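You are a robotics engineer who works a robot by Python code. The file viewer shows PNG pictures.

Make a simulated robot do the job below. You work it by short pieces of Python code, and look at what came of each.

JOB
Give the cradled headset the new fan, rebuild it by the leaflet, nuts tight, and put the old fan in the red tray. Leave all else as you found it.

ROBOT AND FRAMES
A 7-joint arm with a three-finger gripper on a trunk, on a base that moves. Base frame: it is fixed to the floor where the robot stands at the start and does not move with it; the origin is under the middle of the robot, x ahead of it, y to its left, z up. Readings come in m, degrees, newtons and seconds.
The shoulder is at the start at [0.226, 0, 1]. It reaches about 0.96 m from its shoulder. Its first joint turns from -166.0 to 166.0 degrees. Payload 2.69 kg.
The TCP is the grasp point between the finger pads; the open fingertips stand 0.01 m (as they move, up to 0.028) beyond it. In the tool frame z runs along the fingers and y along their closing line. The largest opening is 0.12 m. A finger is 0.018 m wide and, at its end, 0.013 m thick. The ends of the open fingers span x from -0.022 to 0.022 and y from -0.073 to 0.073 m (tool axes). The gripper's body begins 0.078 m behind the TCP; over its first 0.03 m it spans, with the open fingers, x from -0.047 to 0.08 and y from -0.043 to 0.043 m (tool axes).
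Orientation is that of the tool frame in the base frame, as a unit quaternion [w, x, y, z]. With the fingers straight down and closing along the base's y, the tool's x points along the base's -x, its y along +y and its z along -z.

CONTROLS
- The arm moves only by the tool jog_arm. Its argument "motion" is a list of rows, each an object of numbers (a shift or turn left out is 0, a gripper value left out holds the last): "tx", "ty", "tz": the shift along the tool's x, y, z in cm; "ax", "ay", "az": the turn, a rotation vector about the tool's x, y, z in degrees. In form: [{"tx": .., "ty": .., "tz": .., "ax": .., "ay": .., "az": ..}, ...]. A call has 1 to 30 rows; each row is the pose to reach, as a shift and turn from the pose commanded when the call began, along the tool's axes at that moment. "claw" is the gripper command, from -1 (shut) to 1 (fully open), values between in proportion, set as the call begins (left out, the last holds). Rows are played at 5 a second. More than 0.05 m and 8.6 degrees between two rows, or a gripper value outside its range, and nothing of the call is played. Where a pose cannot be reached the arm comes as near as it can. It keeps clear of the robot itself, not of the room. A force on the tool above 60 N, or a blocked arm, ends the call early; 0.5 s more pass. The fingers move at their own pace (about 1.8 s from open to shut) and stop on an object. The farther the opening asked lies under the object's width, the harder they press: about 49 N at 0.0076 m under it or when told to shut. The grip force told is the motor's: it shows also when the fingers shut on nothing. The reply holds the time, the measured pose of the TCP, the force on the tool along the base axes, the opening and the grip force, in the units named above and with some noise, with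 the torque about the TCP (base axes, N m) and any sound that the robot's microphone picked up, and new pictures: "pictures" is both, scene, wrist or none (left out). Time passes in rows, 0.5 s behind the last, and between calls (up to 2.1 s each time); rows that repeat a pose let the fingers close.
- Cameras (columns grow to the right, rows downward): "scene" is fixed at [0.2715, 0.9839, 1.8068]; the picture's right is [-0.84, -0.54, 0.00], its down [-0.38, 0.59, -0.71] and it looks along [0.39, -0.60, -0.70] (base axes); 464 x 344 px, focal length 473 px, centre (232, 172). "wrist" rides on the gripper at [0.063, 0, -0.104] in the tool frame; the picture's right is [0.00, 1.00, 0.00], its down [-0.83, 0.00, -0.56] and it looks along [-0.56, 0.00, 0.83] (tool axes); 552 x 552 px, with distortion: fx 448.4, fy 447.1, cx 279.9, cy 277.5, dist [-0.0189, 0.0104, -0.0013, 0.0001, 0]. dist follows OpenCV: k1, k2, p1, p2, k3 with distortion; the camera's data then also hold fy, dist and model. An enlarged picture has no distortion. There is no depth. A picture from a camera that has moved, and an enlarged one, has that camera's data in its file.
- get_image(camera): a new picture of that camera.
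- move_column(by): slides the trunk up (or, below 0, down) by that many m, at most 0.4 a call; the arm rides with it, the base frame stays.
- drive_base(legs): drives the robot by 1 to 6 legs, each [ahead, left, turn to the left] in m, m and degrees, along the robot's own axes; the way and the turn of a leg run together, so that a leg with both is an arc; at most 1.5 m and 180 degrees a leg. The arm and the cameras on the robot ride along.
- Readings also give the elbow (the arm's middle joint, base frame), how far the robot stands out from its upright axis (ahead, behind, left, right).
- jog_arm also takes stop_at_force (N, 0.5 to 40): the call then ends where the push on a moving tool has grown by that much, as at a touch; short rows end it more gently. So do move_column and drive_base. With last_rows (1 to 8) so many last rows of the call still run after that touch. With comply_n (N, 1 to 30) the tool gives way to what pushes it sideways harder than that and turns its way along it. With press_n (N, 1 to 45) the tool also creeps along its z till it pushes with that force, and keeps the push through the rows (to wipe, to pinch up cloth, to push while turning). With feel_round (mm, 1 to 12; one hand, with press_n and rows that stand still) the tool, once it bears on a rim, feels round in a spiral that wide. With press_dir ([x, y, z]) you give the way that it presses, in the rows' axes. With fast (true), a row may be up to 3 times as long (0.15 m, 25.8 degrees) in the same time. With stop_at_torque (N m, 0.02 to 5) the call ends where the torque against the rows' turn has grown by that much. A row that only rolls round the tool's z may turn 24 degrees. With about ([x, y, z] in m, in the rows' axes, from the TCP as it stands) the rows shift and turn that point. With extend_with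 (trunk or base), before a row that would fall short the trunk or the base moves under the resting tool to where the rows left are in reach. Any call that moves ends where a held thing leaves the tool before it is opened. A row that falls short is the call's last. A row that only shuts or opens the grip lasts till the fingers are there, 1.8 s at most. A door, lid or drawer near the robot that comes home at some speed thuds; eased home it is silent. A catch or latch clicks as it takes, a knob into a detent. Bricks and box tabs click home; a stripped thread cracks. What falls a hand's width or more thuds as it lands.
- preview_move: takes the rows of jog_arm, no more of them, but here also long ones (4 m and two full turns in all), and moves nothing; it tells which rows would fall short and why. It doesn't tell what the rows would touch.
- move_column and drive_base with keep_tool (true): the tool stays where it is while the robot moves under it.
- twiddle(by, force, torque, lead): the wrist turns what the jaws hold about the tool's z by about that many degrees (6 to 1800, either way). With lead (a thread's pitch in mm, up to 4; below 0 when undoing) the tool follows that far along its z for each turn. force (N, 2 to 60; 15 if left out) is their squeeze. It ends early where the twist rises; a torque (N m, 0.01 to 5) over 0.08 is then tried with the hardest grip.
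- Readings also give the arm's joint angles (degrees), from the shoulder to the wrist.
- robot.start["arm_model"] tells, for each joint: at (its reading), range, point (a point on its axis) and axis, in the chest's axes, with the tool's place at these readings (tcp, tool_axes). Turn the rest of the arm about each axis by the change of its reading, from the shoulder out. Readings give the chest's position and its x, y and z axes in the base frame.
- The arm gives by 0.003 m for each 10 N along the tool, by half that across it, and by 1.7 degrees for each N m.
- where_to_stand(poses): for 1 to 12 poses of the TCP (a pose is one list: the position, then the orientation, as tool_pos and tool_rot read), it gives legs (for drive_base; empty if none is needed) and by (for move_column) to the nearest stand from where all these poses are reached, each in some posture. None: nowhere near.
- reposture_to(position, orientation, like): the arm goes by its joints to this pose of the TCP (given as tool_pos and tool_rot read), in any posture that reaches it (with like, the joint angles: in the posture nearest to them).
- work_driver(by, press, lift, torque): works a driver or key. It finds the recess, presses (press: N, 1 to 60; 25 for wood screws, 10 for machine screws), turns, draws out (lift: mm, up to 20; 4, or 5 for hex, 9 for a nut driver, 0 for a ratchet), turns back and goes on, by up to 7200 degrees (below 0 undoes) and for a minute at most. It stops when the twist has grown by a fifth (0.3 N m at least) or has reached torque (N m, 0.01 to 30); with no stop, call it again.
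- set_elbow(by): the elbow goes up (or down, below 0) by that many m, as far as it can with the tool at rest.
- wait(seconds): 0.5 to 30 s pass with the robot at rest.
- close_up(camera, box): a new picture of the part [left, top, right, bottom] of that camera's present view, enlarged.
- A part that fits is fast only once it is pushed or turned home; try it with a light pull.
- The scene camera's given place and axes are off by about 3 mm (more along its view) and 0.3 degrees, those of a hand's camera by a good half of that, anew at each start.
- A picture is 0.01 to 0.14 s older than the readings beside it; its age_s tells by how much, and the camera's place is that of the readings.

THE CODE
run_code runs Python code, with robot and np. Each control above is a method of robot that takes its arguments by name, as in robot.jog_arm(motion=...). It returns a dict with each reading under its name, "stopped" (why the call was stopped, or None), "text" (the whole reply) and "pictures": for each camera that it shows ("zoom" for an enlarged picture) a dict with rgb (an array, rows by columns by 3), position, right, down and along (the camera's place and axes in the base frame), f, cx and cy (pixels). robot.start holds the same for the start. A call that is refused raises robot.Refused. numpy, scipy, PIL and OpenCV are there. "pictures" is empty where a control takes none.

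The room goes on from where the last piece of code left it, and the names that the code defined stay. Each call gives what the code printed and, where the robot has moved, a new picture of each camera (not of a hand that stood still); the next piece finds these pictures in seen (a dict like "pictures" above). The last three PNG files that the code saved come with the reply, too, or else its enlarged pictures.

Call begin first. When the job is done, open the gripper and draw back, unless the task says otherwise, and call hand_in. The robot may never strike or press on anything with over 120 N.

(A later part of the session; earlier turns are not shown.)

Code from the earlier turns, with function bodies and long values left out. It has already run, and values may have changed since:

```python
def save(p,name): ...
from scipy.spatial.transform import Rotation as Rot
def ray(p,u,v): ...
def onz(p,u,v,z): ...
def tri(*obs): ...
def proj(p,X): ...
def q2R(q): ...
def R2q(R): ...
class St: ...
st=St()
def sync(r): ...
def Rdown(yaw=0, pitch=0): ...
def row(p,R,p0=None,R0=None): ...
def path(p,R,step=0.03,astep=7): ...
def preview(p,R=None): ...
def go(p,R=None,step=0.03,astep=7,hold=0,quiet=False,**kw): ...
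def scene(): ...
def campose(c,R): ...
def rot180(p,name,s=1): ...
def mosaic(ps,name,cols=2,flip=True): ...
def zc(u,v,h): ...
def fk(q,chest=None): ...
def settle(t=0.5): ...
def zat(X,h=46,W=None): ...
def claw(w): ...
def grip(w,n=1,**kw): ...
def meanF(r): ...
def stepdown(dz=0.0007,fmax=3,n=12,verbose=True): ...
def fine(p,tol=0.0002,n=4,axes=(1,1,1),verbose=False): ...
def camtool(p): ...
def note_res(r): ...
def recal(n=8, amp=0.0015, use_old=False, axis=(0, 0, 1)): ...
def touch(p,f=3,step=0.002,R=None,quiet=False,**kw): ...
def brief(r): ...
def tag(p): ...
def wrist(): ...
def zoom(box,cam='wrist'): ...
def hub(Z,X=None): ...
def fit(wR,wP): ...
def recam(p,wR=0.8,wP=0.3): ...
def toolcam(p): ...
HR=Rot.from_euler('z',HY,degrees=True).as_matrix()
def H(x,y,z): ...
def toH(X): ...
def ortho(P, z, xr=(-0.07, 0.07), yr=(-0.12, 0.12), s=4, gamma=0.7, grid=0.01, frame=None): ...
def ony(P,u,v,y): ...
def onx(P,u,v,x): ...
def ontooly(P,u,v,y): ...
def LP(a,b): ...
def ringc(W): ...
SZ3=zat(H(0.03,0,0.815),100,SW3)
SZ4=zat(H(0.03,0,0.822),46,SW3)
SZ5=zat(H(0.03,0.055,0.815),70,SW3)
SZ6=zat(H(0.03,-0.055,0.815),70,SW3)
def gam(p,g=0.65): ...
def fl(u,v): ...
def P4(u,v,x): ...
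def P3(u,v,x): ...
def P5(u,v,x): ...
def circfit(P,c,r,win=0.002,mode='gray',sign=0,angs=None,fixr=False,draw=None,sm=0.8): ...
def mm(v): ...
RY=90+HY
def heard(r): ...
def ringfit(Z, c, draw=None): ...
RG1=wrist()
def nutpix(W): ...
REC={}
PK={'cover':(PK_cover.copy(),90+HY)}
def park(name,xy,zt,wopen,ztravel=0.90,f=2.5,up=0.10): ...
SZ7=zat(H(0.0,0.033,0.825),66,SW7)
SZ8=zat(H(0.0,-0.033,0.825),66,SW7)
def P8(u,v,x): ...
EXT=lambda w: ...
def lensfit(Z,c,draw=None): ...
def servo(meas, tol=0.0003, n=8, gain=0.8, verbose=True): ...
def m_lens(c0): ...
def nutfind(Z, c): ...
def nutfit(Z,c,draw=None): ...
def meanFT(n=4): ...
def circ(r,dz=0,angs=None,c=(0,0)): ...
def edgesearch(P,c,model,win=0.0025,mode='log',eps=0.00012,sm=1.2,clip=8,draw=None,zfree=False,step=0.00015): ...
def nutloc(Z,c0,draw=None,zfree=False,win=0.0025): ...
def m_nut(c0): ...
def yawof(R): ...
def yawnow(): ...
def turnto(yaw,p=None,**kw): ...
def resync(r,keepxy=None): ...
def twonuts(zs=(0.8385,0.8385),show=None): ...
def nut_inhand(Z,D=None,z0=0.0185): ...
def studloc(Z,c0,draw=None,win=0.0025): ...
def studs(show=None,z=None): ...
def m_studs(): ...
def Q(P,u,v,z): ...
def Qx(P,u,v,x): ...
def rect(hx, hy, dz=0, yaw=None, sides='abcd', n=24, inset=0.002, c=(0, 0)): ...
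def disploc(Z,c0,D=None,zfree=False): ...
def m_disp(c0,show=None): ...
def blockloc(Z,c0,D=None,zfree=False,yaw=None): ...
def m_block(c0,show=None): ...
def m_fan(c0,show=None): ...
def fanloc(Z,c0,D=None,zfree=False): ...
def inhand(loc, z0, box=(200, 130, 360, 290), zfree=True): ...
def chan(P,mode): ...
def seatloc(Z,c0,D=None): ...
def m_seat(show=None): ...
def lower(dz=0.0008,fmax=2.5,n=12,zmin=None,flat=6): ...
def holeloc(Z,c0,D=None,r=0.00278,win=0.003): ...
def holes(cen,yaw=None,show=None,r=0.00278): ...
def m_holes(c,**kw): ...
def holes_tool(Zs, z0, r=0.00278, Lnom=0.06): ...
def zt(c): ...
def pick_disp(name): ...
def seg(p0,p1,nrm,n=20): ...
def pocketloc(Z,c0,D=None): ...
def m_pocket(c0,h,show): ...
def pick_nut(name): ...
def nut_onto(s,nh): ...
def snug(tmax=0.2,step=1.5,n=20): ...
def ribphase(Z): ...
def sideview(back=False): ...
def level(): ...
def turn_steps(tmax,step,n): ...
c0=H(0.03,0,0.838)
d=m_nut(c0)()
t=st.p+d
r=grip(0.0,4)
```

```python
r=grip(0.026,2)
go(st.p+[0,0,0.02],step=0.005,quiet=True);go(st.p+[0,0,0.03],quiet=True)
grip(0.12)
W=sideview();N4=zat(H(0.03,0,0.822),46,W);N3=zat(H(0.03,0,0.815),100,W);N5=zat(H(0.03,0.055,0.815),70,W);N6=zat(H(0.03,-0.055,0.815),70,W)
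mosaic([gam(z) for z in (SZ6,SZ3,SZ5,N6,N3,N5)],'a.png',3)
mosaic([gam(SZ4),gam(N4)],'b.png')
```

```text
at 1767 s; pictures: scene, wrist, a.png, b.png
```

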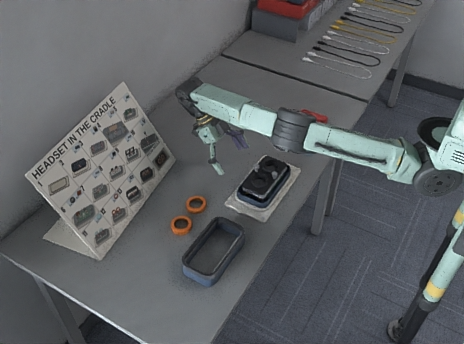

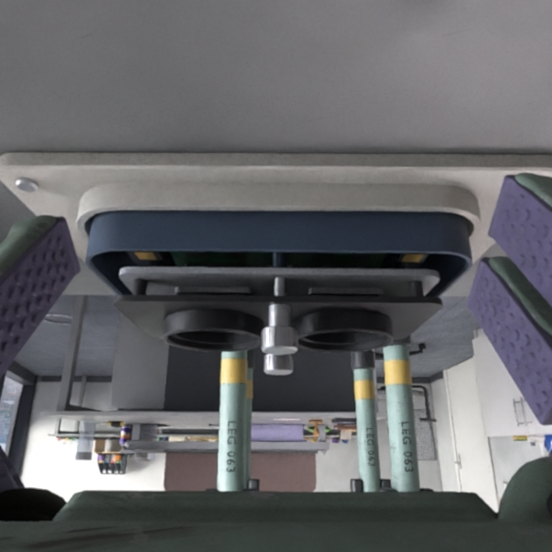

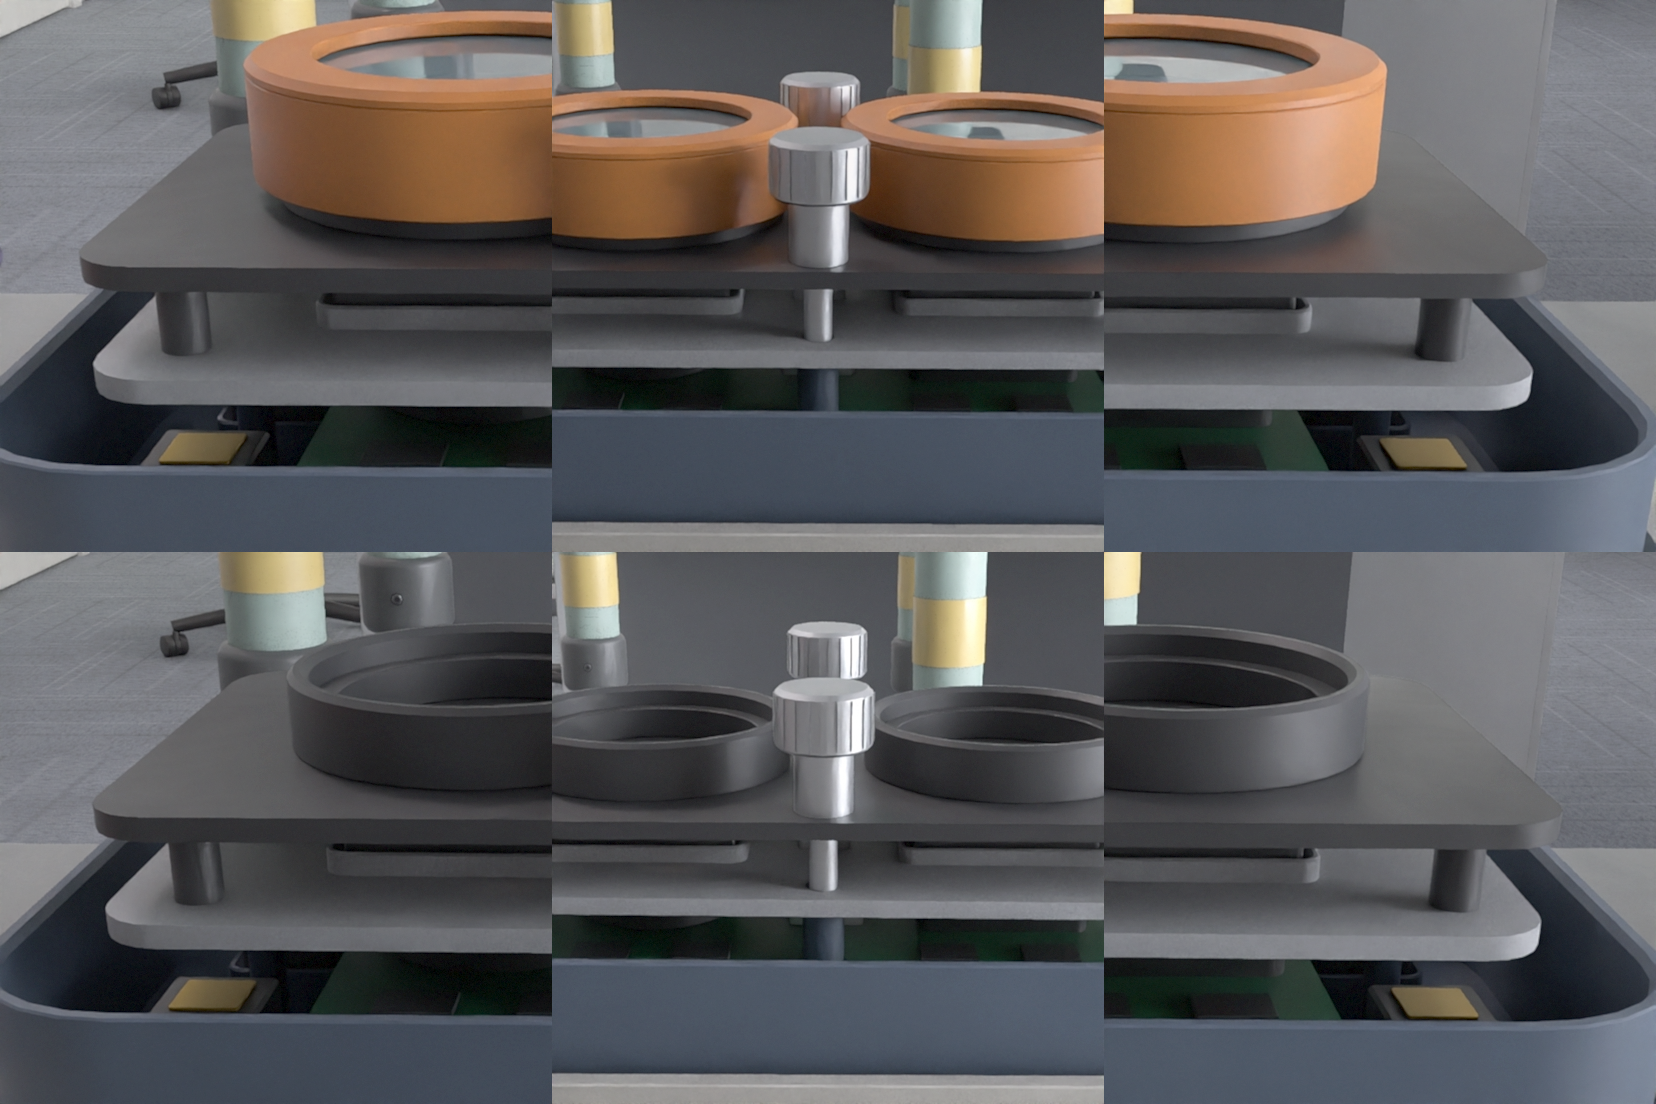

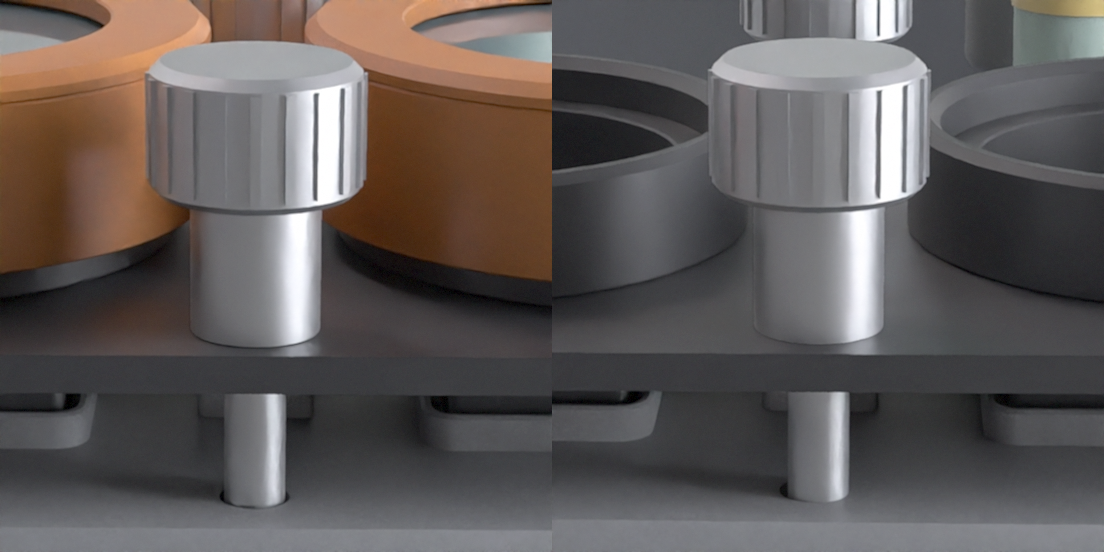

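```python
go([0.85,0.105,0.91],quiet=True)
turnto(RY,H(0,0.033,0.91));recal(8);go(H(0,0.033,0.875),Rdown(RY),hold=2,quiet=True)
Z=zat(H(0,0.033,0.826),100)
ZB=Z
save(gam(Z,0.5),'a.png')
mosaic([ortho(Z,0.8272,(-0.032,0.032),(0.001,0.065),s=12,grid=0.005,gamma=0.5),ortho(Z,0.8178,(-0.032,0.032),(0.001,0.065),s=12,grid=0.005,gamma=0.5)],'b.png',2,False)
```

```text
recal mm [ 0.03  0.15 -0.24] deg [-0.   -0.    0.09] sd [0.72 0.72 0.48]
at 1776 s; pictures: scene, wrist, a.png, b.png
```

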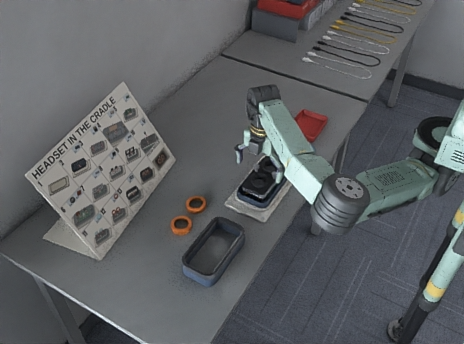

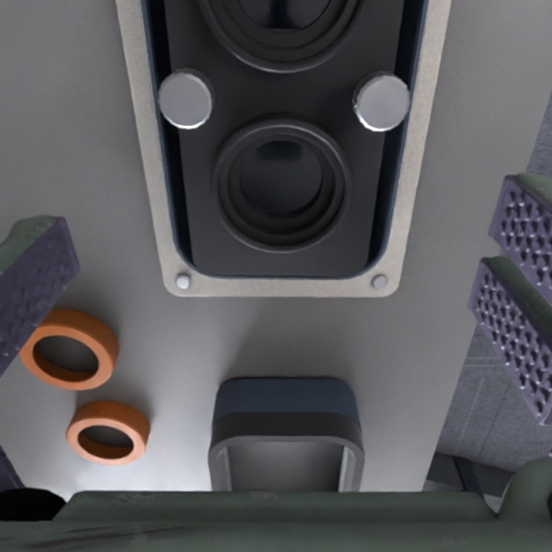

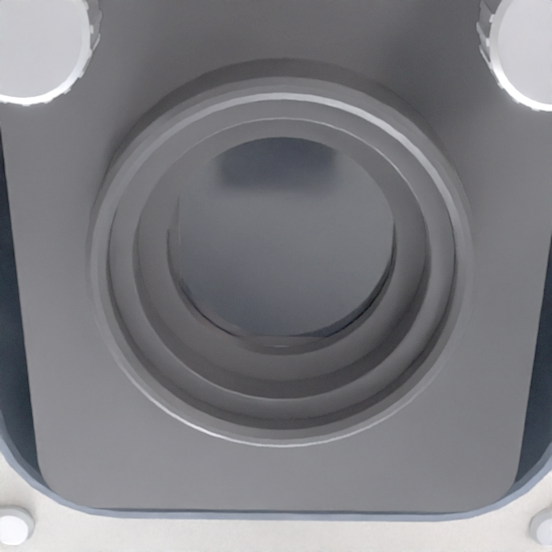

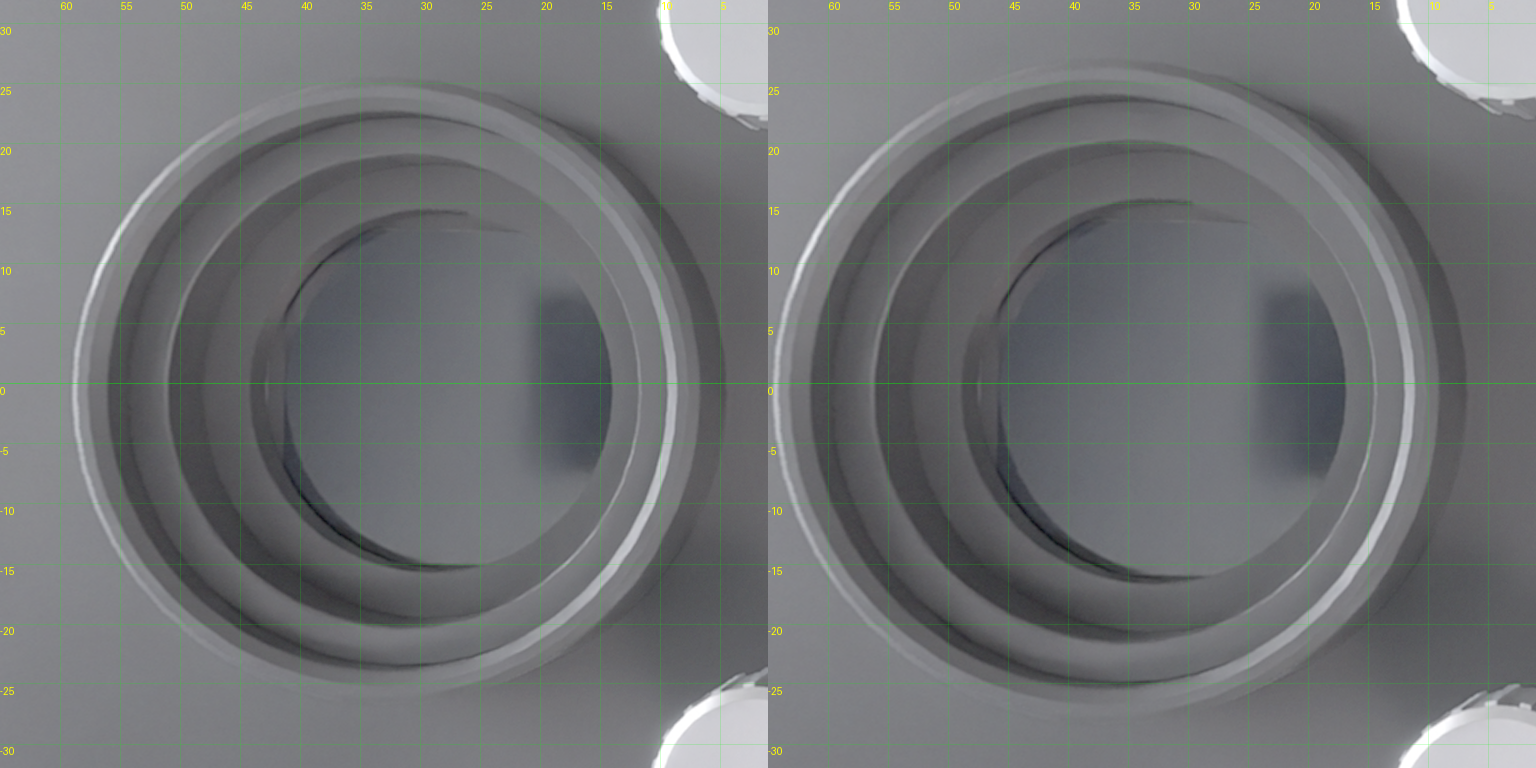

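```python
def barrelloc(Z,c0,D=None,span=50,win=0.0015):
    d=Z['position']-c0;a0=np.degrees(np.arctan2(d[1],d[0]));A=a0+np.arange(-span,span+1,2)
    return edgesearch(Z,c0,[circ(0.026,-0.0094,A),circ(0.0244,0,A),circ(0.0234,-0.0014,A),circ(0.026,-0.0007,A)],draw=D,win=win,clip=4,step=0.0001)
D=ZB['rgb'].copy();c,q=barrelloc(ZB,H(0,0.033,0.8272),D);print(mm(toH(c)),q);D0=gam(dict(rgb=D),0.5)
def lensloc(Z,c0,D=None,zfree=False,win=0.0025):
    d=Z['position']-c0;a0=np.degrees(np.arctan2(d[1],d[0]))+180
    c,r,q=circfit(Z,c0,0.023,win,'rb',1,angs=a0+np.arange(-80,81,3),draw=D)
    if zfree: c=Z['position']+(c-Z['position'])*0.023/r
    return c,q
def pick_lens(name):
    pk,Rk=PK[name]
    go([pk[0],pk[1],0.89],Rdown(RY),quiet=True);grip(0.058);go([pk[0],pk[1],0.812],hold=2,quiet=True)
    c0=np.array([pk[0],pk[1],0.7694]);S=[]
    def m():
        Z=zat(c0,105);D=Z['rgb'].copy();c,q=lensloc(Z,c0,D);S.append(dict(rgb=D));d=c-Z['pt'];d[2]=0
        if q<0.6: raise Exception('bad fit %s'%q)
        return d
    d=m();print(mm(d));t=st.p+d;t[2]=0.7928
    r=touch(t,2.5,0.0015,quiet=True);assert not r['stopped']
    servo(m,0.0005,gain=0.6)
    Z=zat(c0,105);c,q=lensloc(Z,c0,None,True);print('free z',mm(c-Z['pt']),q)
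    r=grip(0.050,2);r=grip(0.0415,4);brief(r);assert 0.0435<r['width']<0.048
    go(st.p+[0,0,0.015],step=0.005,quiet=True)
    h,q,D=inhand(lensloc,0.0235,(175,105,385,315));print('in hand',mm(HR.T@h),q)
    go(st.p+[0,0,0.085],quiet=True)
    return h,D
lh,D1=pick_lens('lensL')
go(H(0,0.033,0.895),quiet=True)
go(H(0,0.033,0.874),hold=2,quiet=True)
def m_barrel(c0,h,show,span=50,box=(175,70,385,280)):
    def f():
        Z=zoom(box);D=Z['rgb'].copy();c,q=barrelloc(Z,c0,D,span);d=c-Z['pt']-h;d[2]=0
        show.append(gam(dict(rgb=D),0.5));print('  barrel',mm(toH(c)),round(q,2))
        if q<0.35: raise Exception('bad fit %s'%q)
        return d
    return f
S=[];print(mm(m_barrel(H(-0.0003,0.033,0.8272),lh,S)()))
mosaic([D0,D1,S[-1]],'a.png',3,False)
```

```text
[ -0.6   32.94 827.2 ] 0.8924498558044434
[-0.76  0.65  0.  ]
  servo [-0.19 -0.93  0.  ]
  servo [-0.2 -0.3  0. ]
free z [ -0.19  -0.27 -23.82] 1.0
t 1786.2 cmd [ 0.7741 -0.1199  0.7928] pos [0.7743, -0.1202, 0.7926] F [0.3, -0.4, 1.2] T [-0.02, -0.02, -0.03] w 0.045 g 14.9 stop  ['mean force: [-0.09, 0.0, 0.03]']
in hand [ -0.11  -0.65 -23.48] 1.0
  barrel [ -0.38  33.63 827.2 ] 0.91
[-0.27  1.74  0.  ]
at 1791 s; pictures: scene, wrist, a.png
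```

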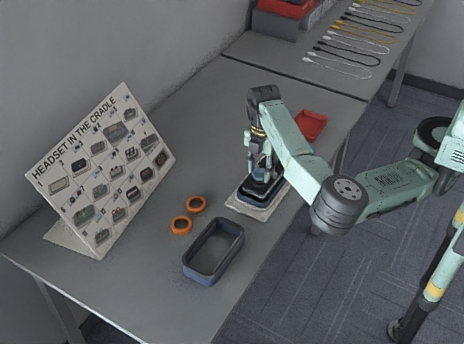

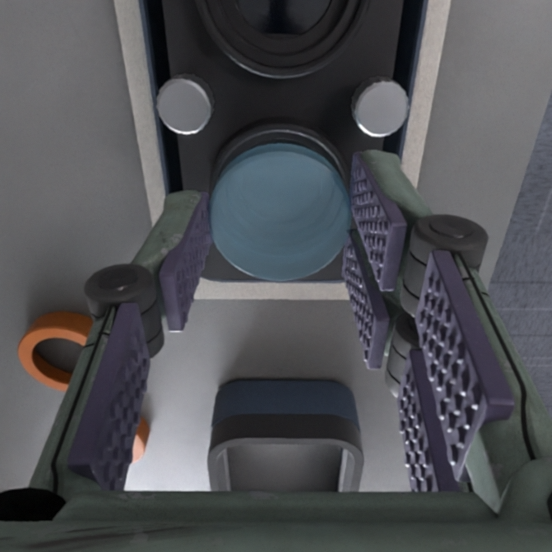

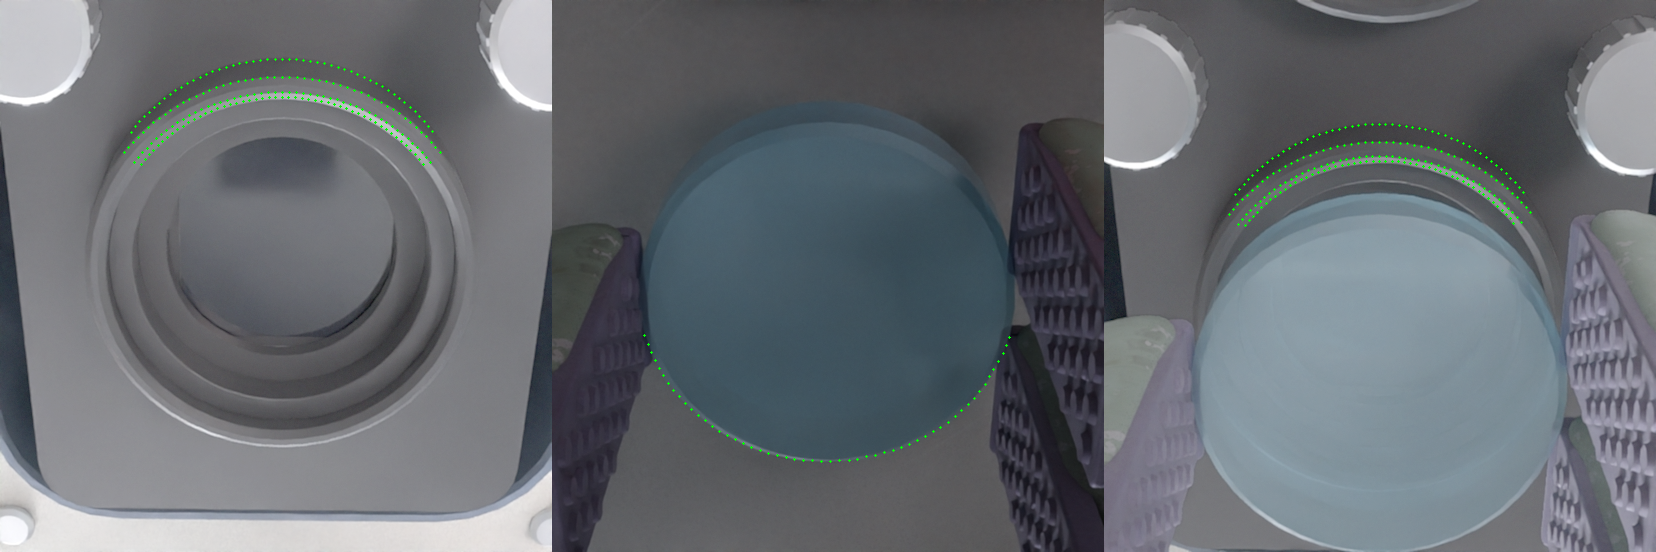

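```python
c0=H(-0.0003,0.0333,0.8272)
d=m_barrel(c0,lh,S)();t=st.p+d*0.8;t[2]=0.8645
r=touch(t,2.5,0.0015);assert not r['stopped']
servo(m_barrel(c0,lh,S,45),0.0004,n=5,gain=0.6)
r=lower(0.001,2.5,12)
mosaic([S[-1],REC['lensL_seated'],wrist()],'a.png',3,False)
```

```text
barrel [ -0.37  33.63 827.2 ] 0.91
t 1793.1 cmd [0.7245 0.136  0.8645] pos [0.7247, 0.1357, 0.8644] F [0.4, 0.3, 0.0] T [0.0, 0.01, 0.01] w 0.045 g 15.0 stop  []
  barrel [ -0.2  33.4 827.2] 0.93
  servo [-0.45 -0.79  0.  ]
  barrel [ -0.38  33.11 827.2 ] 0.94
  servo [-0.39 -0.78  0.  ]
  barrel [ -0.36  32.61 827.2 ] 0.93
  servo [ 0.47 -0.25  0.  ]
  barrel [ -0.75  33.29 827.2 ] 0.93
  servo [-0.06  0.59  0.  ]
  barrel [ -0.08  32.81 827.2 ] 0.92
  servo [ 0.36 -0.23  0.  ]
  z 0.8635 [0.7231, 0.1354, 0.8632] [-0.22  0.19 -0.62] [0.0, -0.01, 0.0] []
  z 0.8625 [0.7239, 0.135, 0.863] [-0.3   0.02 -0.26] [0.0, -0.02, -0.01] []
  z 0.8615 [0.7247, 0.1362, 0.8599] [ 0.41  0.24 -0.38] [0.0, -0.01, -0.01] []
  z 0.8605 [0.7241, 0.1342, 0.8608] [ 0.3  -0.09 -0.51] [0.03, 0.01, 0.0] []
  z 0.8595 [0.725, 0.1354, 0.8589] [-0.13  0.06 -0.33] [0.01, -0.02, 0.05] []
  z 0.8585 [0.7243, 0.1352, 0.8578] [-0.11 -0.33 -0.61] [-0.01, -0.01, -0.03] []
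  z 0.8575 [0.7249, 0.1351, 0.8578] [-0.14 -0.11 -0.04] [-0.03, 0.01, -0.01] []
  z 0.8565 [0.7247, 0.1351, 0.8554] [0.16 0.09 0.48] [0.01, -0.01, -0.01] []
  z 0.8555 [0.7247, 0.1351, 0.8554] [-0.11 -0.04  3.  ] [-0.01, -0.02, 0.01] []
at 1804 s; pictures: scene, wrist, a.png
```

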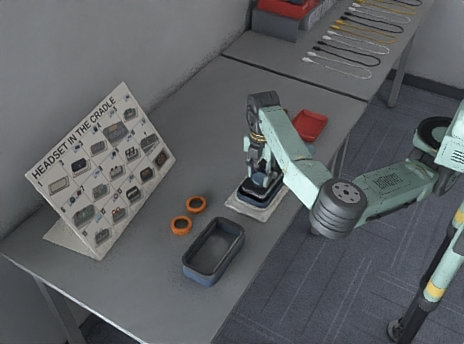

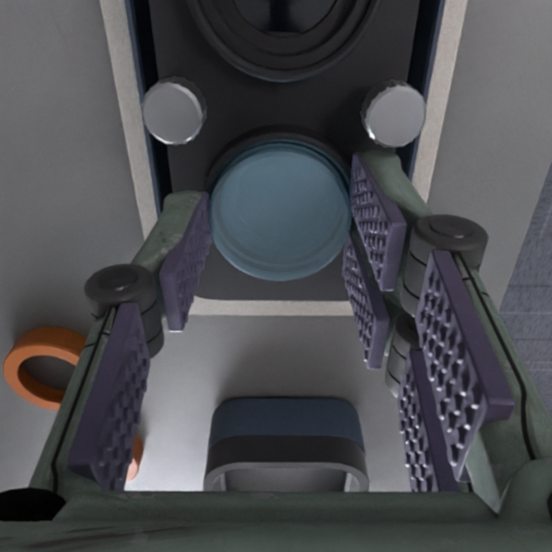

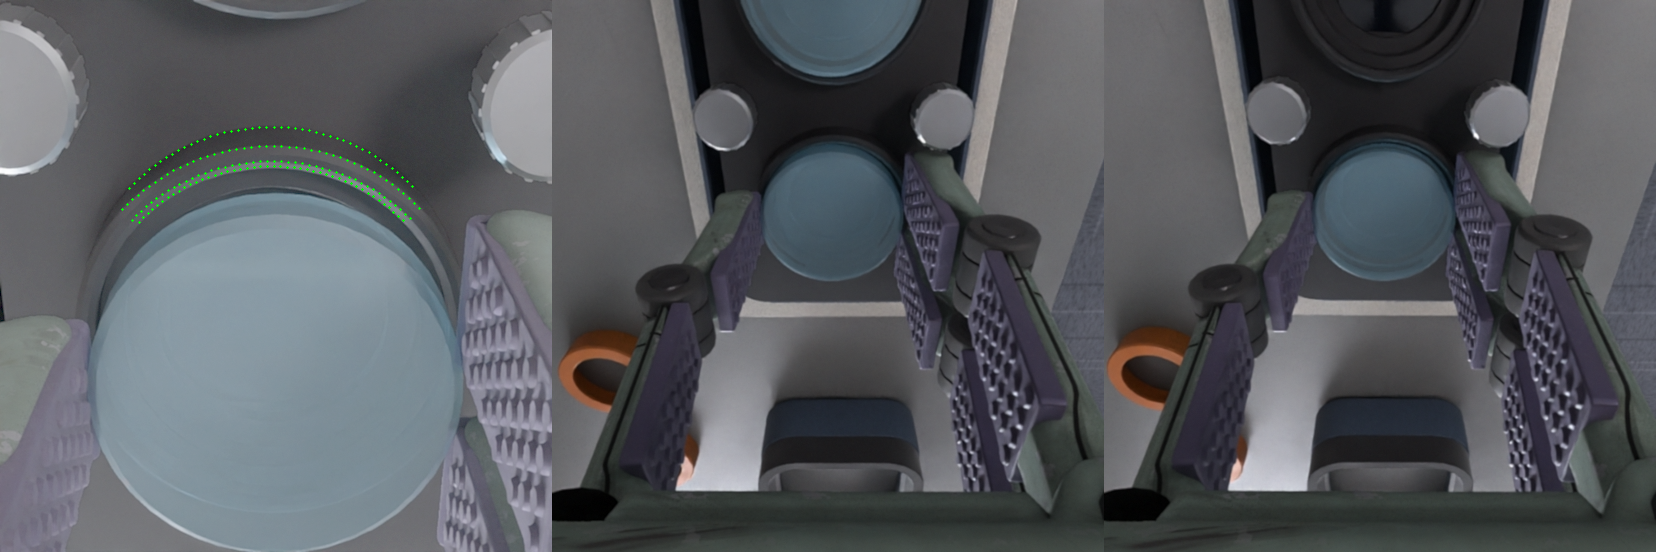

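```python
go(st.p+[0,0,0.001],hold=2,quiet=True)
r=grip(0.058,2);brief(r)
go(st.p+[0,0,0.015],step=0.005,quiet=True);go(st.p+[0,0,0.025],quiet=True)
lh,D1=pick_lens('lensR')
go(H(0,-0.033,0.895),quiet=True)
go(H(0,-0.0325,0.874),hold=2,quiet=True)
S=[];c0=H(-0.0003,-0.033,0.8272)
d=m_barrel(c0,lh,S)();t=st.p+d*0.7;t[2]=0.8645
r=touch(t,2.5,0.0015);assert not r['stopped']
servo(m_barrel(c0,lh,S,45),0.0004,n=5,gain=0.6)
r=lower(0.001,2.5,12)
mosaic([S[-1],REC['lensR_seated'],wrist()],'a.png',3,False)
```

```text
t 1805.5 cmd [0.7243 0.1352 0.8565] pos [0.7246, 0.1351, 0.8554] F [0.2, 1.1, 0.0] T [0.0, -0.02, 0.0] w 0.0581 g 0.3 stop  ['mean force: [-0.22, 0.23, 0.1]']
[-0.98  0.57  0.  ]
  servo [ 0.27 -0.56  0.  ]
  servo [-0.17  0.13  0.  ]
free z [ -0.19   0.69 -24.44] 0.9814814814814815
t 1816.4 cmd [ 0.6842 -0.1198  0.7928] pos [0.6846, -0.1204, 0.7923] F [-0.3, -0.1, 1.3] T [0.01, -0.02, 0.02] w 0.0451 g 14.9 stop  ['mean force: [-0.23, 0.15, 0.27]']
in hand [ -0.06   0.81 -24.58] 1.0
  barrel [ -0.91 -33.38 827.2 ] 0.87
t 1822.9 cmd [0.7261 0.0678 0.8645] pos [0.7273, 0.0691, 0.8636] F [0.0, 0.4, 0.4] T [0.03, 0.04, 0.0] w 0.0451 g 15.2 stop  []
  barrel [ -1.23 -33.35 827.2 ] 0.79
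  servo [-0.46 -0.75  0.  ]
  barrel [ -0.8  -33.28 827.2 ] 0.79
  servo [ 0.44 -0.2   0.  ]
  barrel [ -0.69 -33.4  827.2 ] 0.79
  servo [ 0.37 -0.23  0.  ]
  z 0.8635 [0.7264, 0.0677, 0.8641] [ 0.2  -0.29 -0.47] [0.0, -0.02, -0.03] []
  z 0.8625 [0.7275, 0.0677, 0.8623] [-0.04  0.06 -0.04] [-0.01, 0.03, 0.02] []
  z 0.8615 [0.7261, 0.0673, 0.861] [-0.04 -0.14 -0.28] [0.0, 0.01, -0.01] []
  z 0.8605 [0.7261, 0.0673, 0.8611] [-0.2  -0.08 -0.21] [0.01, 0.04, 0.02] []
  z 0.8595 [0.7266, 0.0677, 0.8607] [-0.3   0.   -0.12] [-0.01, -0.01, -0.02] []
  z 0.8585 [0.7263, 0.0674, 0.8583] [ 0.06 -0.38 -0.1 ] [0.01, -0.01, -0.01] []
  z 0.8575 [0.7258, 0.0669, 0.8575] [ 0.16 -0.02 -0.26] [0.0, -0.04, -0.01] []
  z 0.8565 [0.726, 0.0669, 0.857] [0.15 0.03 1.26] [-0.04, -0.01, 0.01] []
  z 0.8555 [0.726, 0.0669, 0.857] [-0.28  0.13  2.79] [0.04, 0.0, -0.01] []
at 1832 s; pictures: scene, wrist, a.png
```

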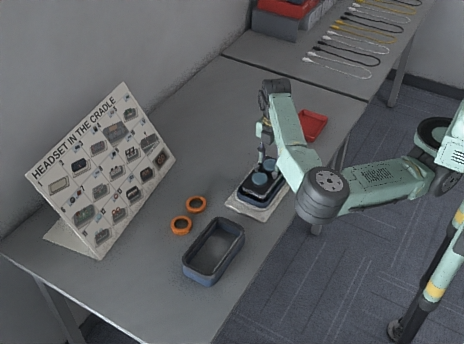

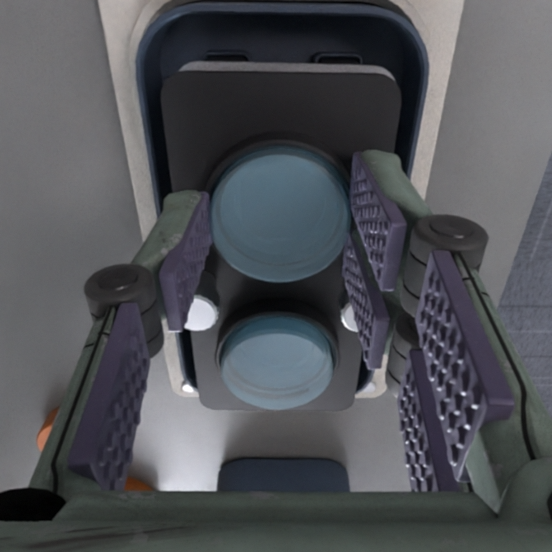

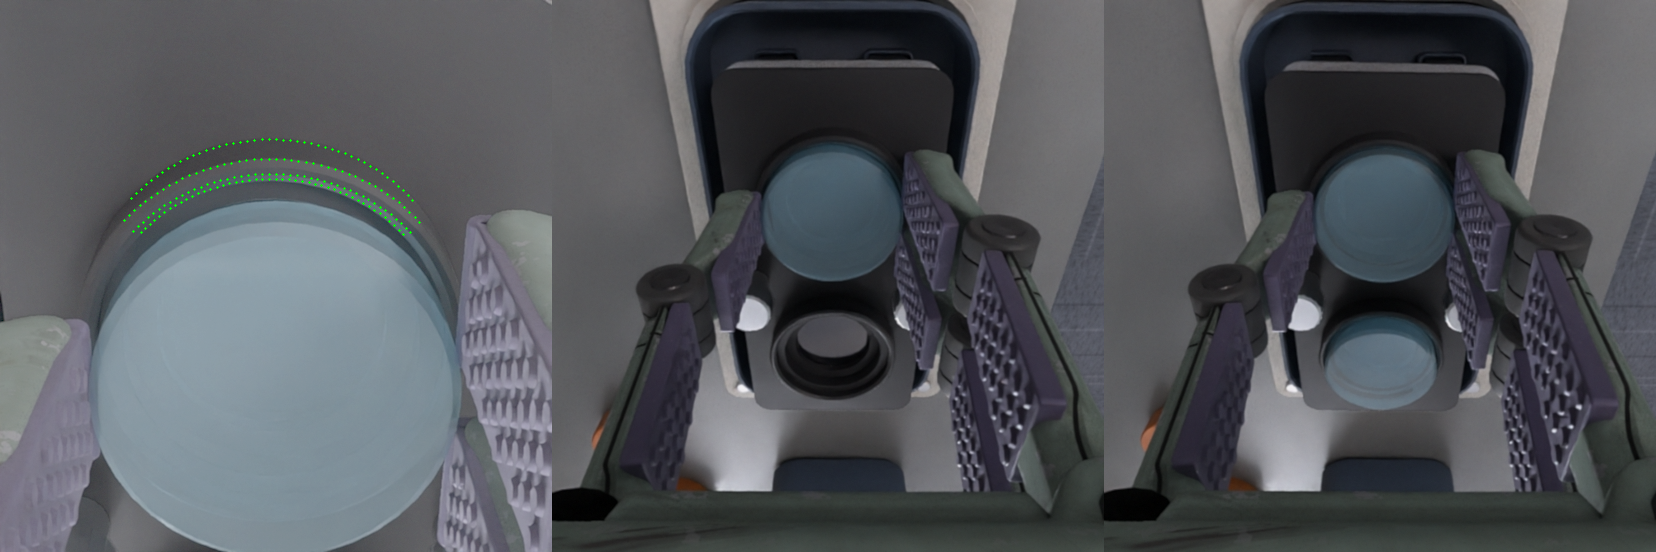

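```python
go(st.p+[0,0,0.001],hold=2,quiet=True)
r=grip(0.058,2);brief(r)
go(st.p+[0,0,0.015],step=0.005,quiet=True);go(st.p+[0,0,0.03],quiet=True)
grip(0.12)
W=sideview();N7=zat(H(0.0,0.033,0.825),66,W);N8=zat(H(0.0,-0.033,0.825),66,W)
mosaic([gam(z) for z in (SZ8,SZ7,N8,N7)],'a.png')
```

```text
t 1834.1 cmd [0.7261 0.0672 0.8565] pos [0.7259, 0.0669, 0.857] F [-0.3, -0.7, -0.5] T [0.0, 0.01, -0.01] w 0.0582 g 0.1 stop  ['mean force: [0.16, 0.04, 0.56]']
at 1843 s; pictures: scene, wrist, a.png
```

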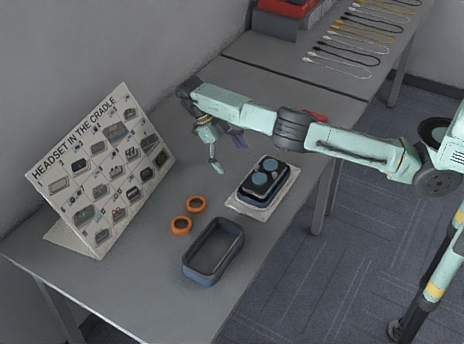

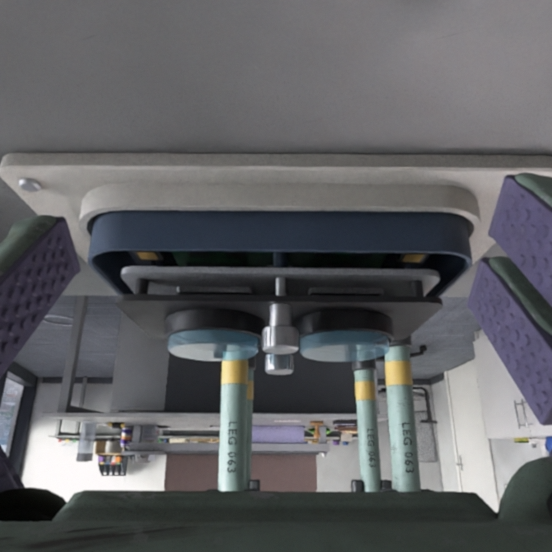

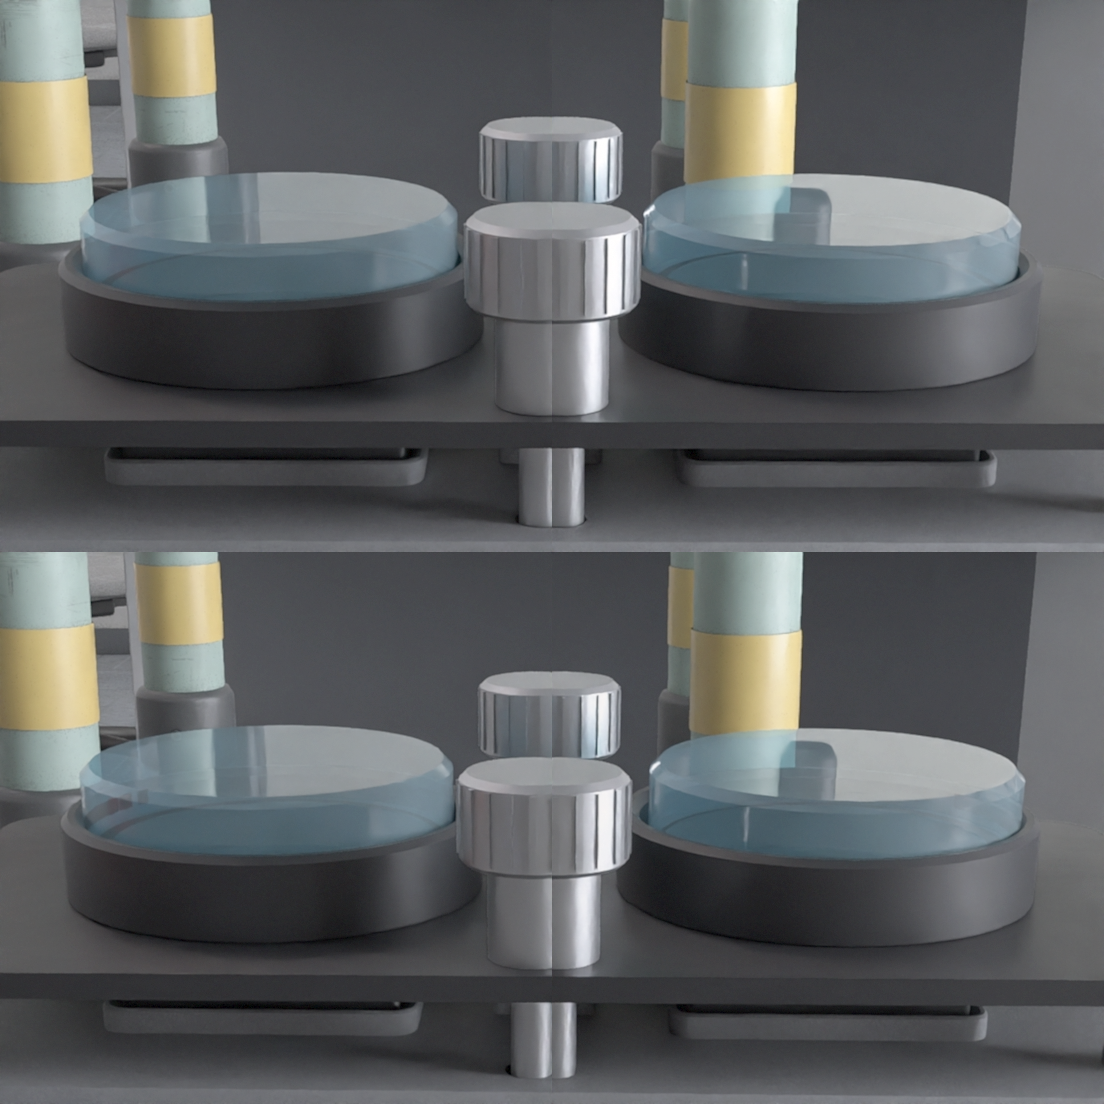

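```python
go([0.85,0.105,0.91],quiet=True)
turnto(RY,H(0,0.033,0.91));grip(0.072)
def barrel_out(Z,c0,D=None,span=85,win=0.0015):
    d=Z['position']-c0;a0=np.degrees(np.arctan2(d[1],d[0]))
    A=a0+np.arange(-50,51,2);B=a0+np.arange(-span,span+1,2)
    return edgesearch(Z,c0,[circ(0.026,-0.0094,A),circ(0.0244,0,B),circ(0.026,-0.0007,B)],draw=D,win=win,clip=4,step=0.0001)
def lensedge(Z,c0,D=None,span=50):
    d=Z['position']-c0;a0=np.degrees(np.arctan2(d[1],d[0]))+180
    c,r,q=circfit(Z,c0,0.023,0.002,'gray',-1,angs=a0+np.arange(-span,span+1,2),draw=D,fixr=True);return c,q
LB={};S=[]
for s in (1,-1):
    o=[]
    for z in (0.872,0.866):
        go(H(0,s*0.033,z),Rdown(RY),hold=2,quiet=True)
        Z=zat(H(0,s*0.033,0.828),105);D=Z['rgb'].copy()
        b,q=barrel_out(Z,H(-0.0003,s*0.033,0.8272),D);l,q2=lensedge(Z,H(-0.0003,s*0.033,0.833),D)
        print(s,mm(toH(b)),round(q,2),mm(toH(l)),q2,mm(HR.T@(b-l)));o.append(b-l)
    LB[s]=np.mean(o,0);S.append(gam(dict(rgb=D),0.5))
    go(st.p+[0,0,0.015],quiet=True)
def ringloc(Z,c0,D=None,zfree=False):
    c,r,q=ringfit(Z,c0,D)
    if zfree: c=Z['position']+(c-Z['position'])*0.02062/r
    return c,q
def pick_ring(name):
    pk,Rk=PK[name]
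    go([st.p[0],st.p[1],0.90],quiet=True)
    go([pk[0],pk[1],0.90],Rdown(RY),quiet=True);go([pk[0],pk[1],0.81],hold=2,quiet=True)
    c0=np.array([pk[0],pk[1],0.7755])
    def m():
        Z=zat(c0,120);c,q=ringloc(Z,c0);d=c-Z['pt'];d[2]=0
        if q<0.6: raise Exception('bad fit %s'%q)
        return d
    d=m();print(mm(d));t=st.p+d;t[2]=0.7905
    r=touch(t,2.5,0.0015,quiet=True);assert not r['stopped']
    servo(m,0.0005,gain=0.6)
    r=grip(0.062,2);r=grip(0.0515,4);brief(r);assert 0.056<r['width']<0.060
    go(st.p+[0,0,0.015],step=0.005,quiet=True)
    h,q,D=inhand(ringloc,0.015,(160,100,400,340));print('in hand',mm(HR.T@h),q)
    go(st.p+[0,0,0.095],quiet=True)
    return h,D
rh,D1=pick_ring('ringL')
mosaic(S+[D1],'a.png',3,False)
```

```text
1 [ -0.21  32.   827.2 ] 0.8 [  0.05  32.66 833.  ] 1.0 [-0.26 -0.66 -5.8 ]
1 [ -0.43  32.21 827.2 ] 0.82 [ -0.14  32.92 833.  ] 1.0 [-0.29 -0.71 -5.8 ]
-1 [ -0.3  -32.87 827.2 ] 0.77 [ -0.26 -33.69 833.  ] 0.8235294117647058 [-0.04  0.82 -5.8 ]
-1 [ -0.59 -33.02 827.2 ] 0.74 [ -0.53 -33.77 833.  ] 0.8235294117647058 [-0.06  0.75 -5.8 ]
[ 0.14 -1.13  0.  ]
  servo [-0.58 -0.32  0.  ]
  servo [-0.59 -0.25  0.  ]
  servo [-0.17  0.3   0.  ]
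t 1863.9 cmd [0.8445 0.3585 0.7905] pos [0.8447, 0.3587, 0.7897] F [-0.1, 0.7, 0.5] T [0.02, -0.03, 0.02] w 0.0573 g 28.3 stop  ['mean force: [0.22, 0.09, 0.07]']
in hand [ -0.1    0.89 -15.55] 1.0
at 1866 s; pictures: scene, wrist, a.png
```

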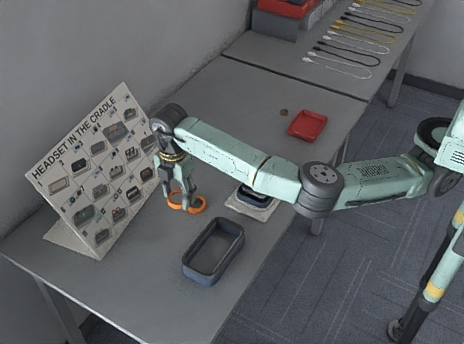

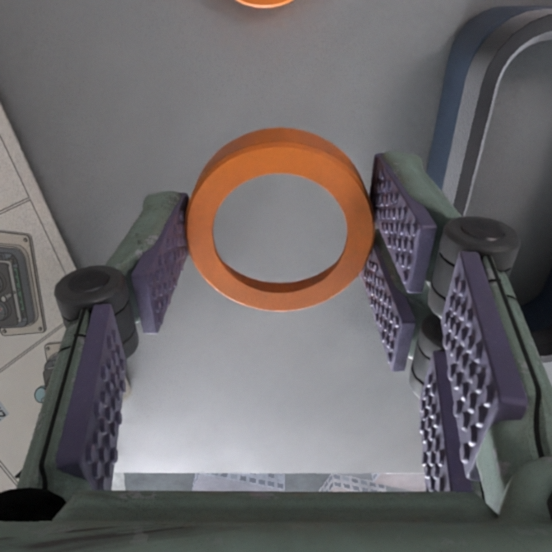

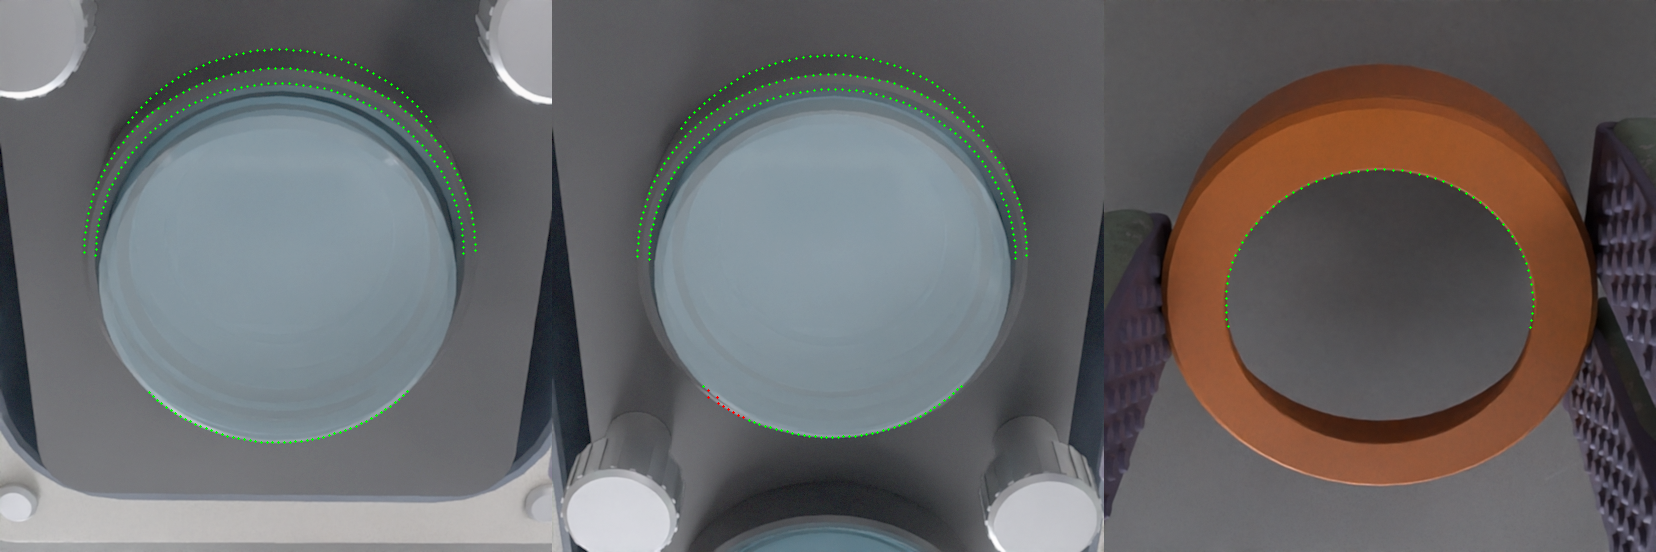

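```python
def m_ringseat(s,h,show,span=45):
    def f():
        Z=zoom((160,100,400,340));D=Z['rgb'].copy();l,q=lensedge(Z,H(-0.0002,s*0.0333,0.833),D,span)
        b=l+LB[s];d=b-Z['pt']-h;d[2]=0;show.append(dict(rgb=D));print('  barrel',mm(toH(b)),round(q,2))
        if q<0.55: raise Exception('bad fit %s'%q)
        return d
    return f
go(H(0,0.032,0.90),quiet=True)
go(H(-0.0002,0.0318,0.872),hold=2,quiet=True)
S=[];servo(m_ringseat(1,rh,S),0.0004,n=5,gain=0.6)
r=touch([st.p[0],st.p[1],0.861],2.5,0.0015);assert not r['stopped']
r=lower(0.001,2.5,14)
mosaic([S[-1],RG1,wrist()],'a.png',3,False)
```

```text
barrel [ -0.64  32.63 827.2 ] 1.0
  servo [-0.34 -0.16  0.  ]
t 1871.4 cmd [0.7246 0.1334 0.861 ] pos [0.7247, 0.1348, 0.8611] F [-0.3, -0.4, 0.5] T [0.03, -0.03, 0.01] w 0.0573 g 28.7 stop  []
  z 0.8600 [0.7252, 0.1338, 0.8595] [-0.06 -0.02  0.16] [0.01, 0.0, 0.01] []
  z 0.8590 [0.725, 0.1342, 0.8597] [ 0.15 -0.14 -0.22] [0.02, 0.0, -0.03] []
  z 0.8580 [0.7264, 0.1332, 0.8571] [-0.05  0.37  0.01] [0.0, -0.03, 0.02] []
  z 0.8570 [0.7256, 0.1335, 0.8559] [ 0.04  0.12 -0.42] [0.03, 0.0, 0.02] []
  z 0.8560 [0.7243, 0.1328, 0.8552] [ 0.35  0.42 -0.44] [0.02, 0.0, -0.03] []
  z 0.8550 [0.7246, 0.1327, 0.8534] [ 0.22 -0.13  0.07] [0.0, -0.04, 0.02] []
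  z 0.8540 [0.7246, 0.1339, 0.853] [ 0.09 -0.02  0.02] [-0.01, 0.0, 0.0] []
  z 0.8530 [0.725, 0.1336, 0.8527] [-0.07 -0.14 -0.42] [0.03, 0.0, 0.01] []
  z 0.8520 [0.7239, 0.1326, 0.8505] [0.15 0.06 0.  ] [-0.02, 0.0, 0.03] []
  z 0.8510 [0.725, 0.1329, 0.8496] [-0.21  0.01  0.08] [-0.02, 0.04, -0.01] []
  z 0.8500 [0.7249, 0.1332, 0.8495] [-0.54  0.85  1.75] [-0.02, 0.0, 0.0] ['heard: snap']
  z 0.8490 [0.7248, 0.1332, 0.8494] [-0.01  0.83  4.76] [-0.01, 0.05, -0.01] []
at 1882 s; pictures: scene, wrist, a.png
```

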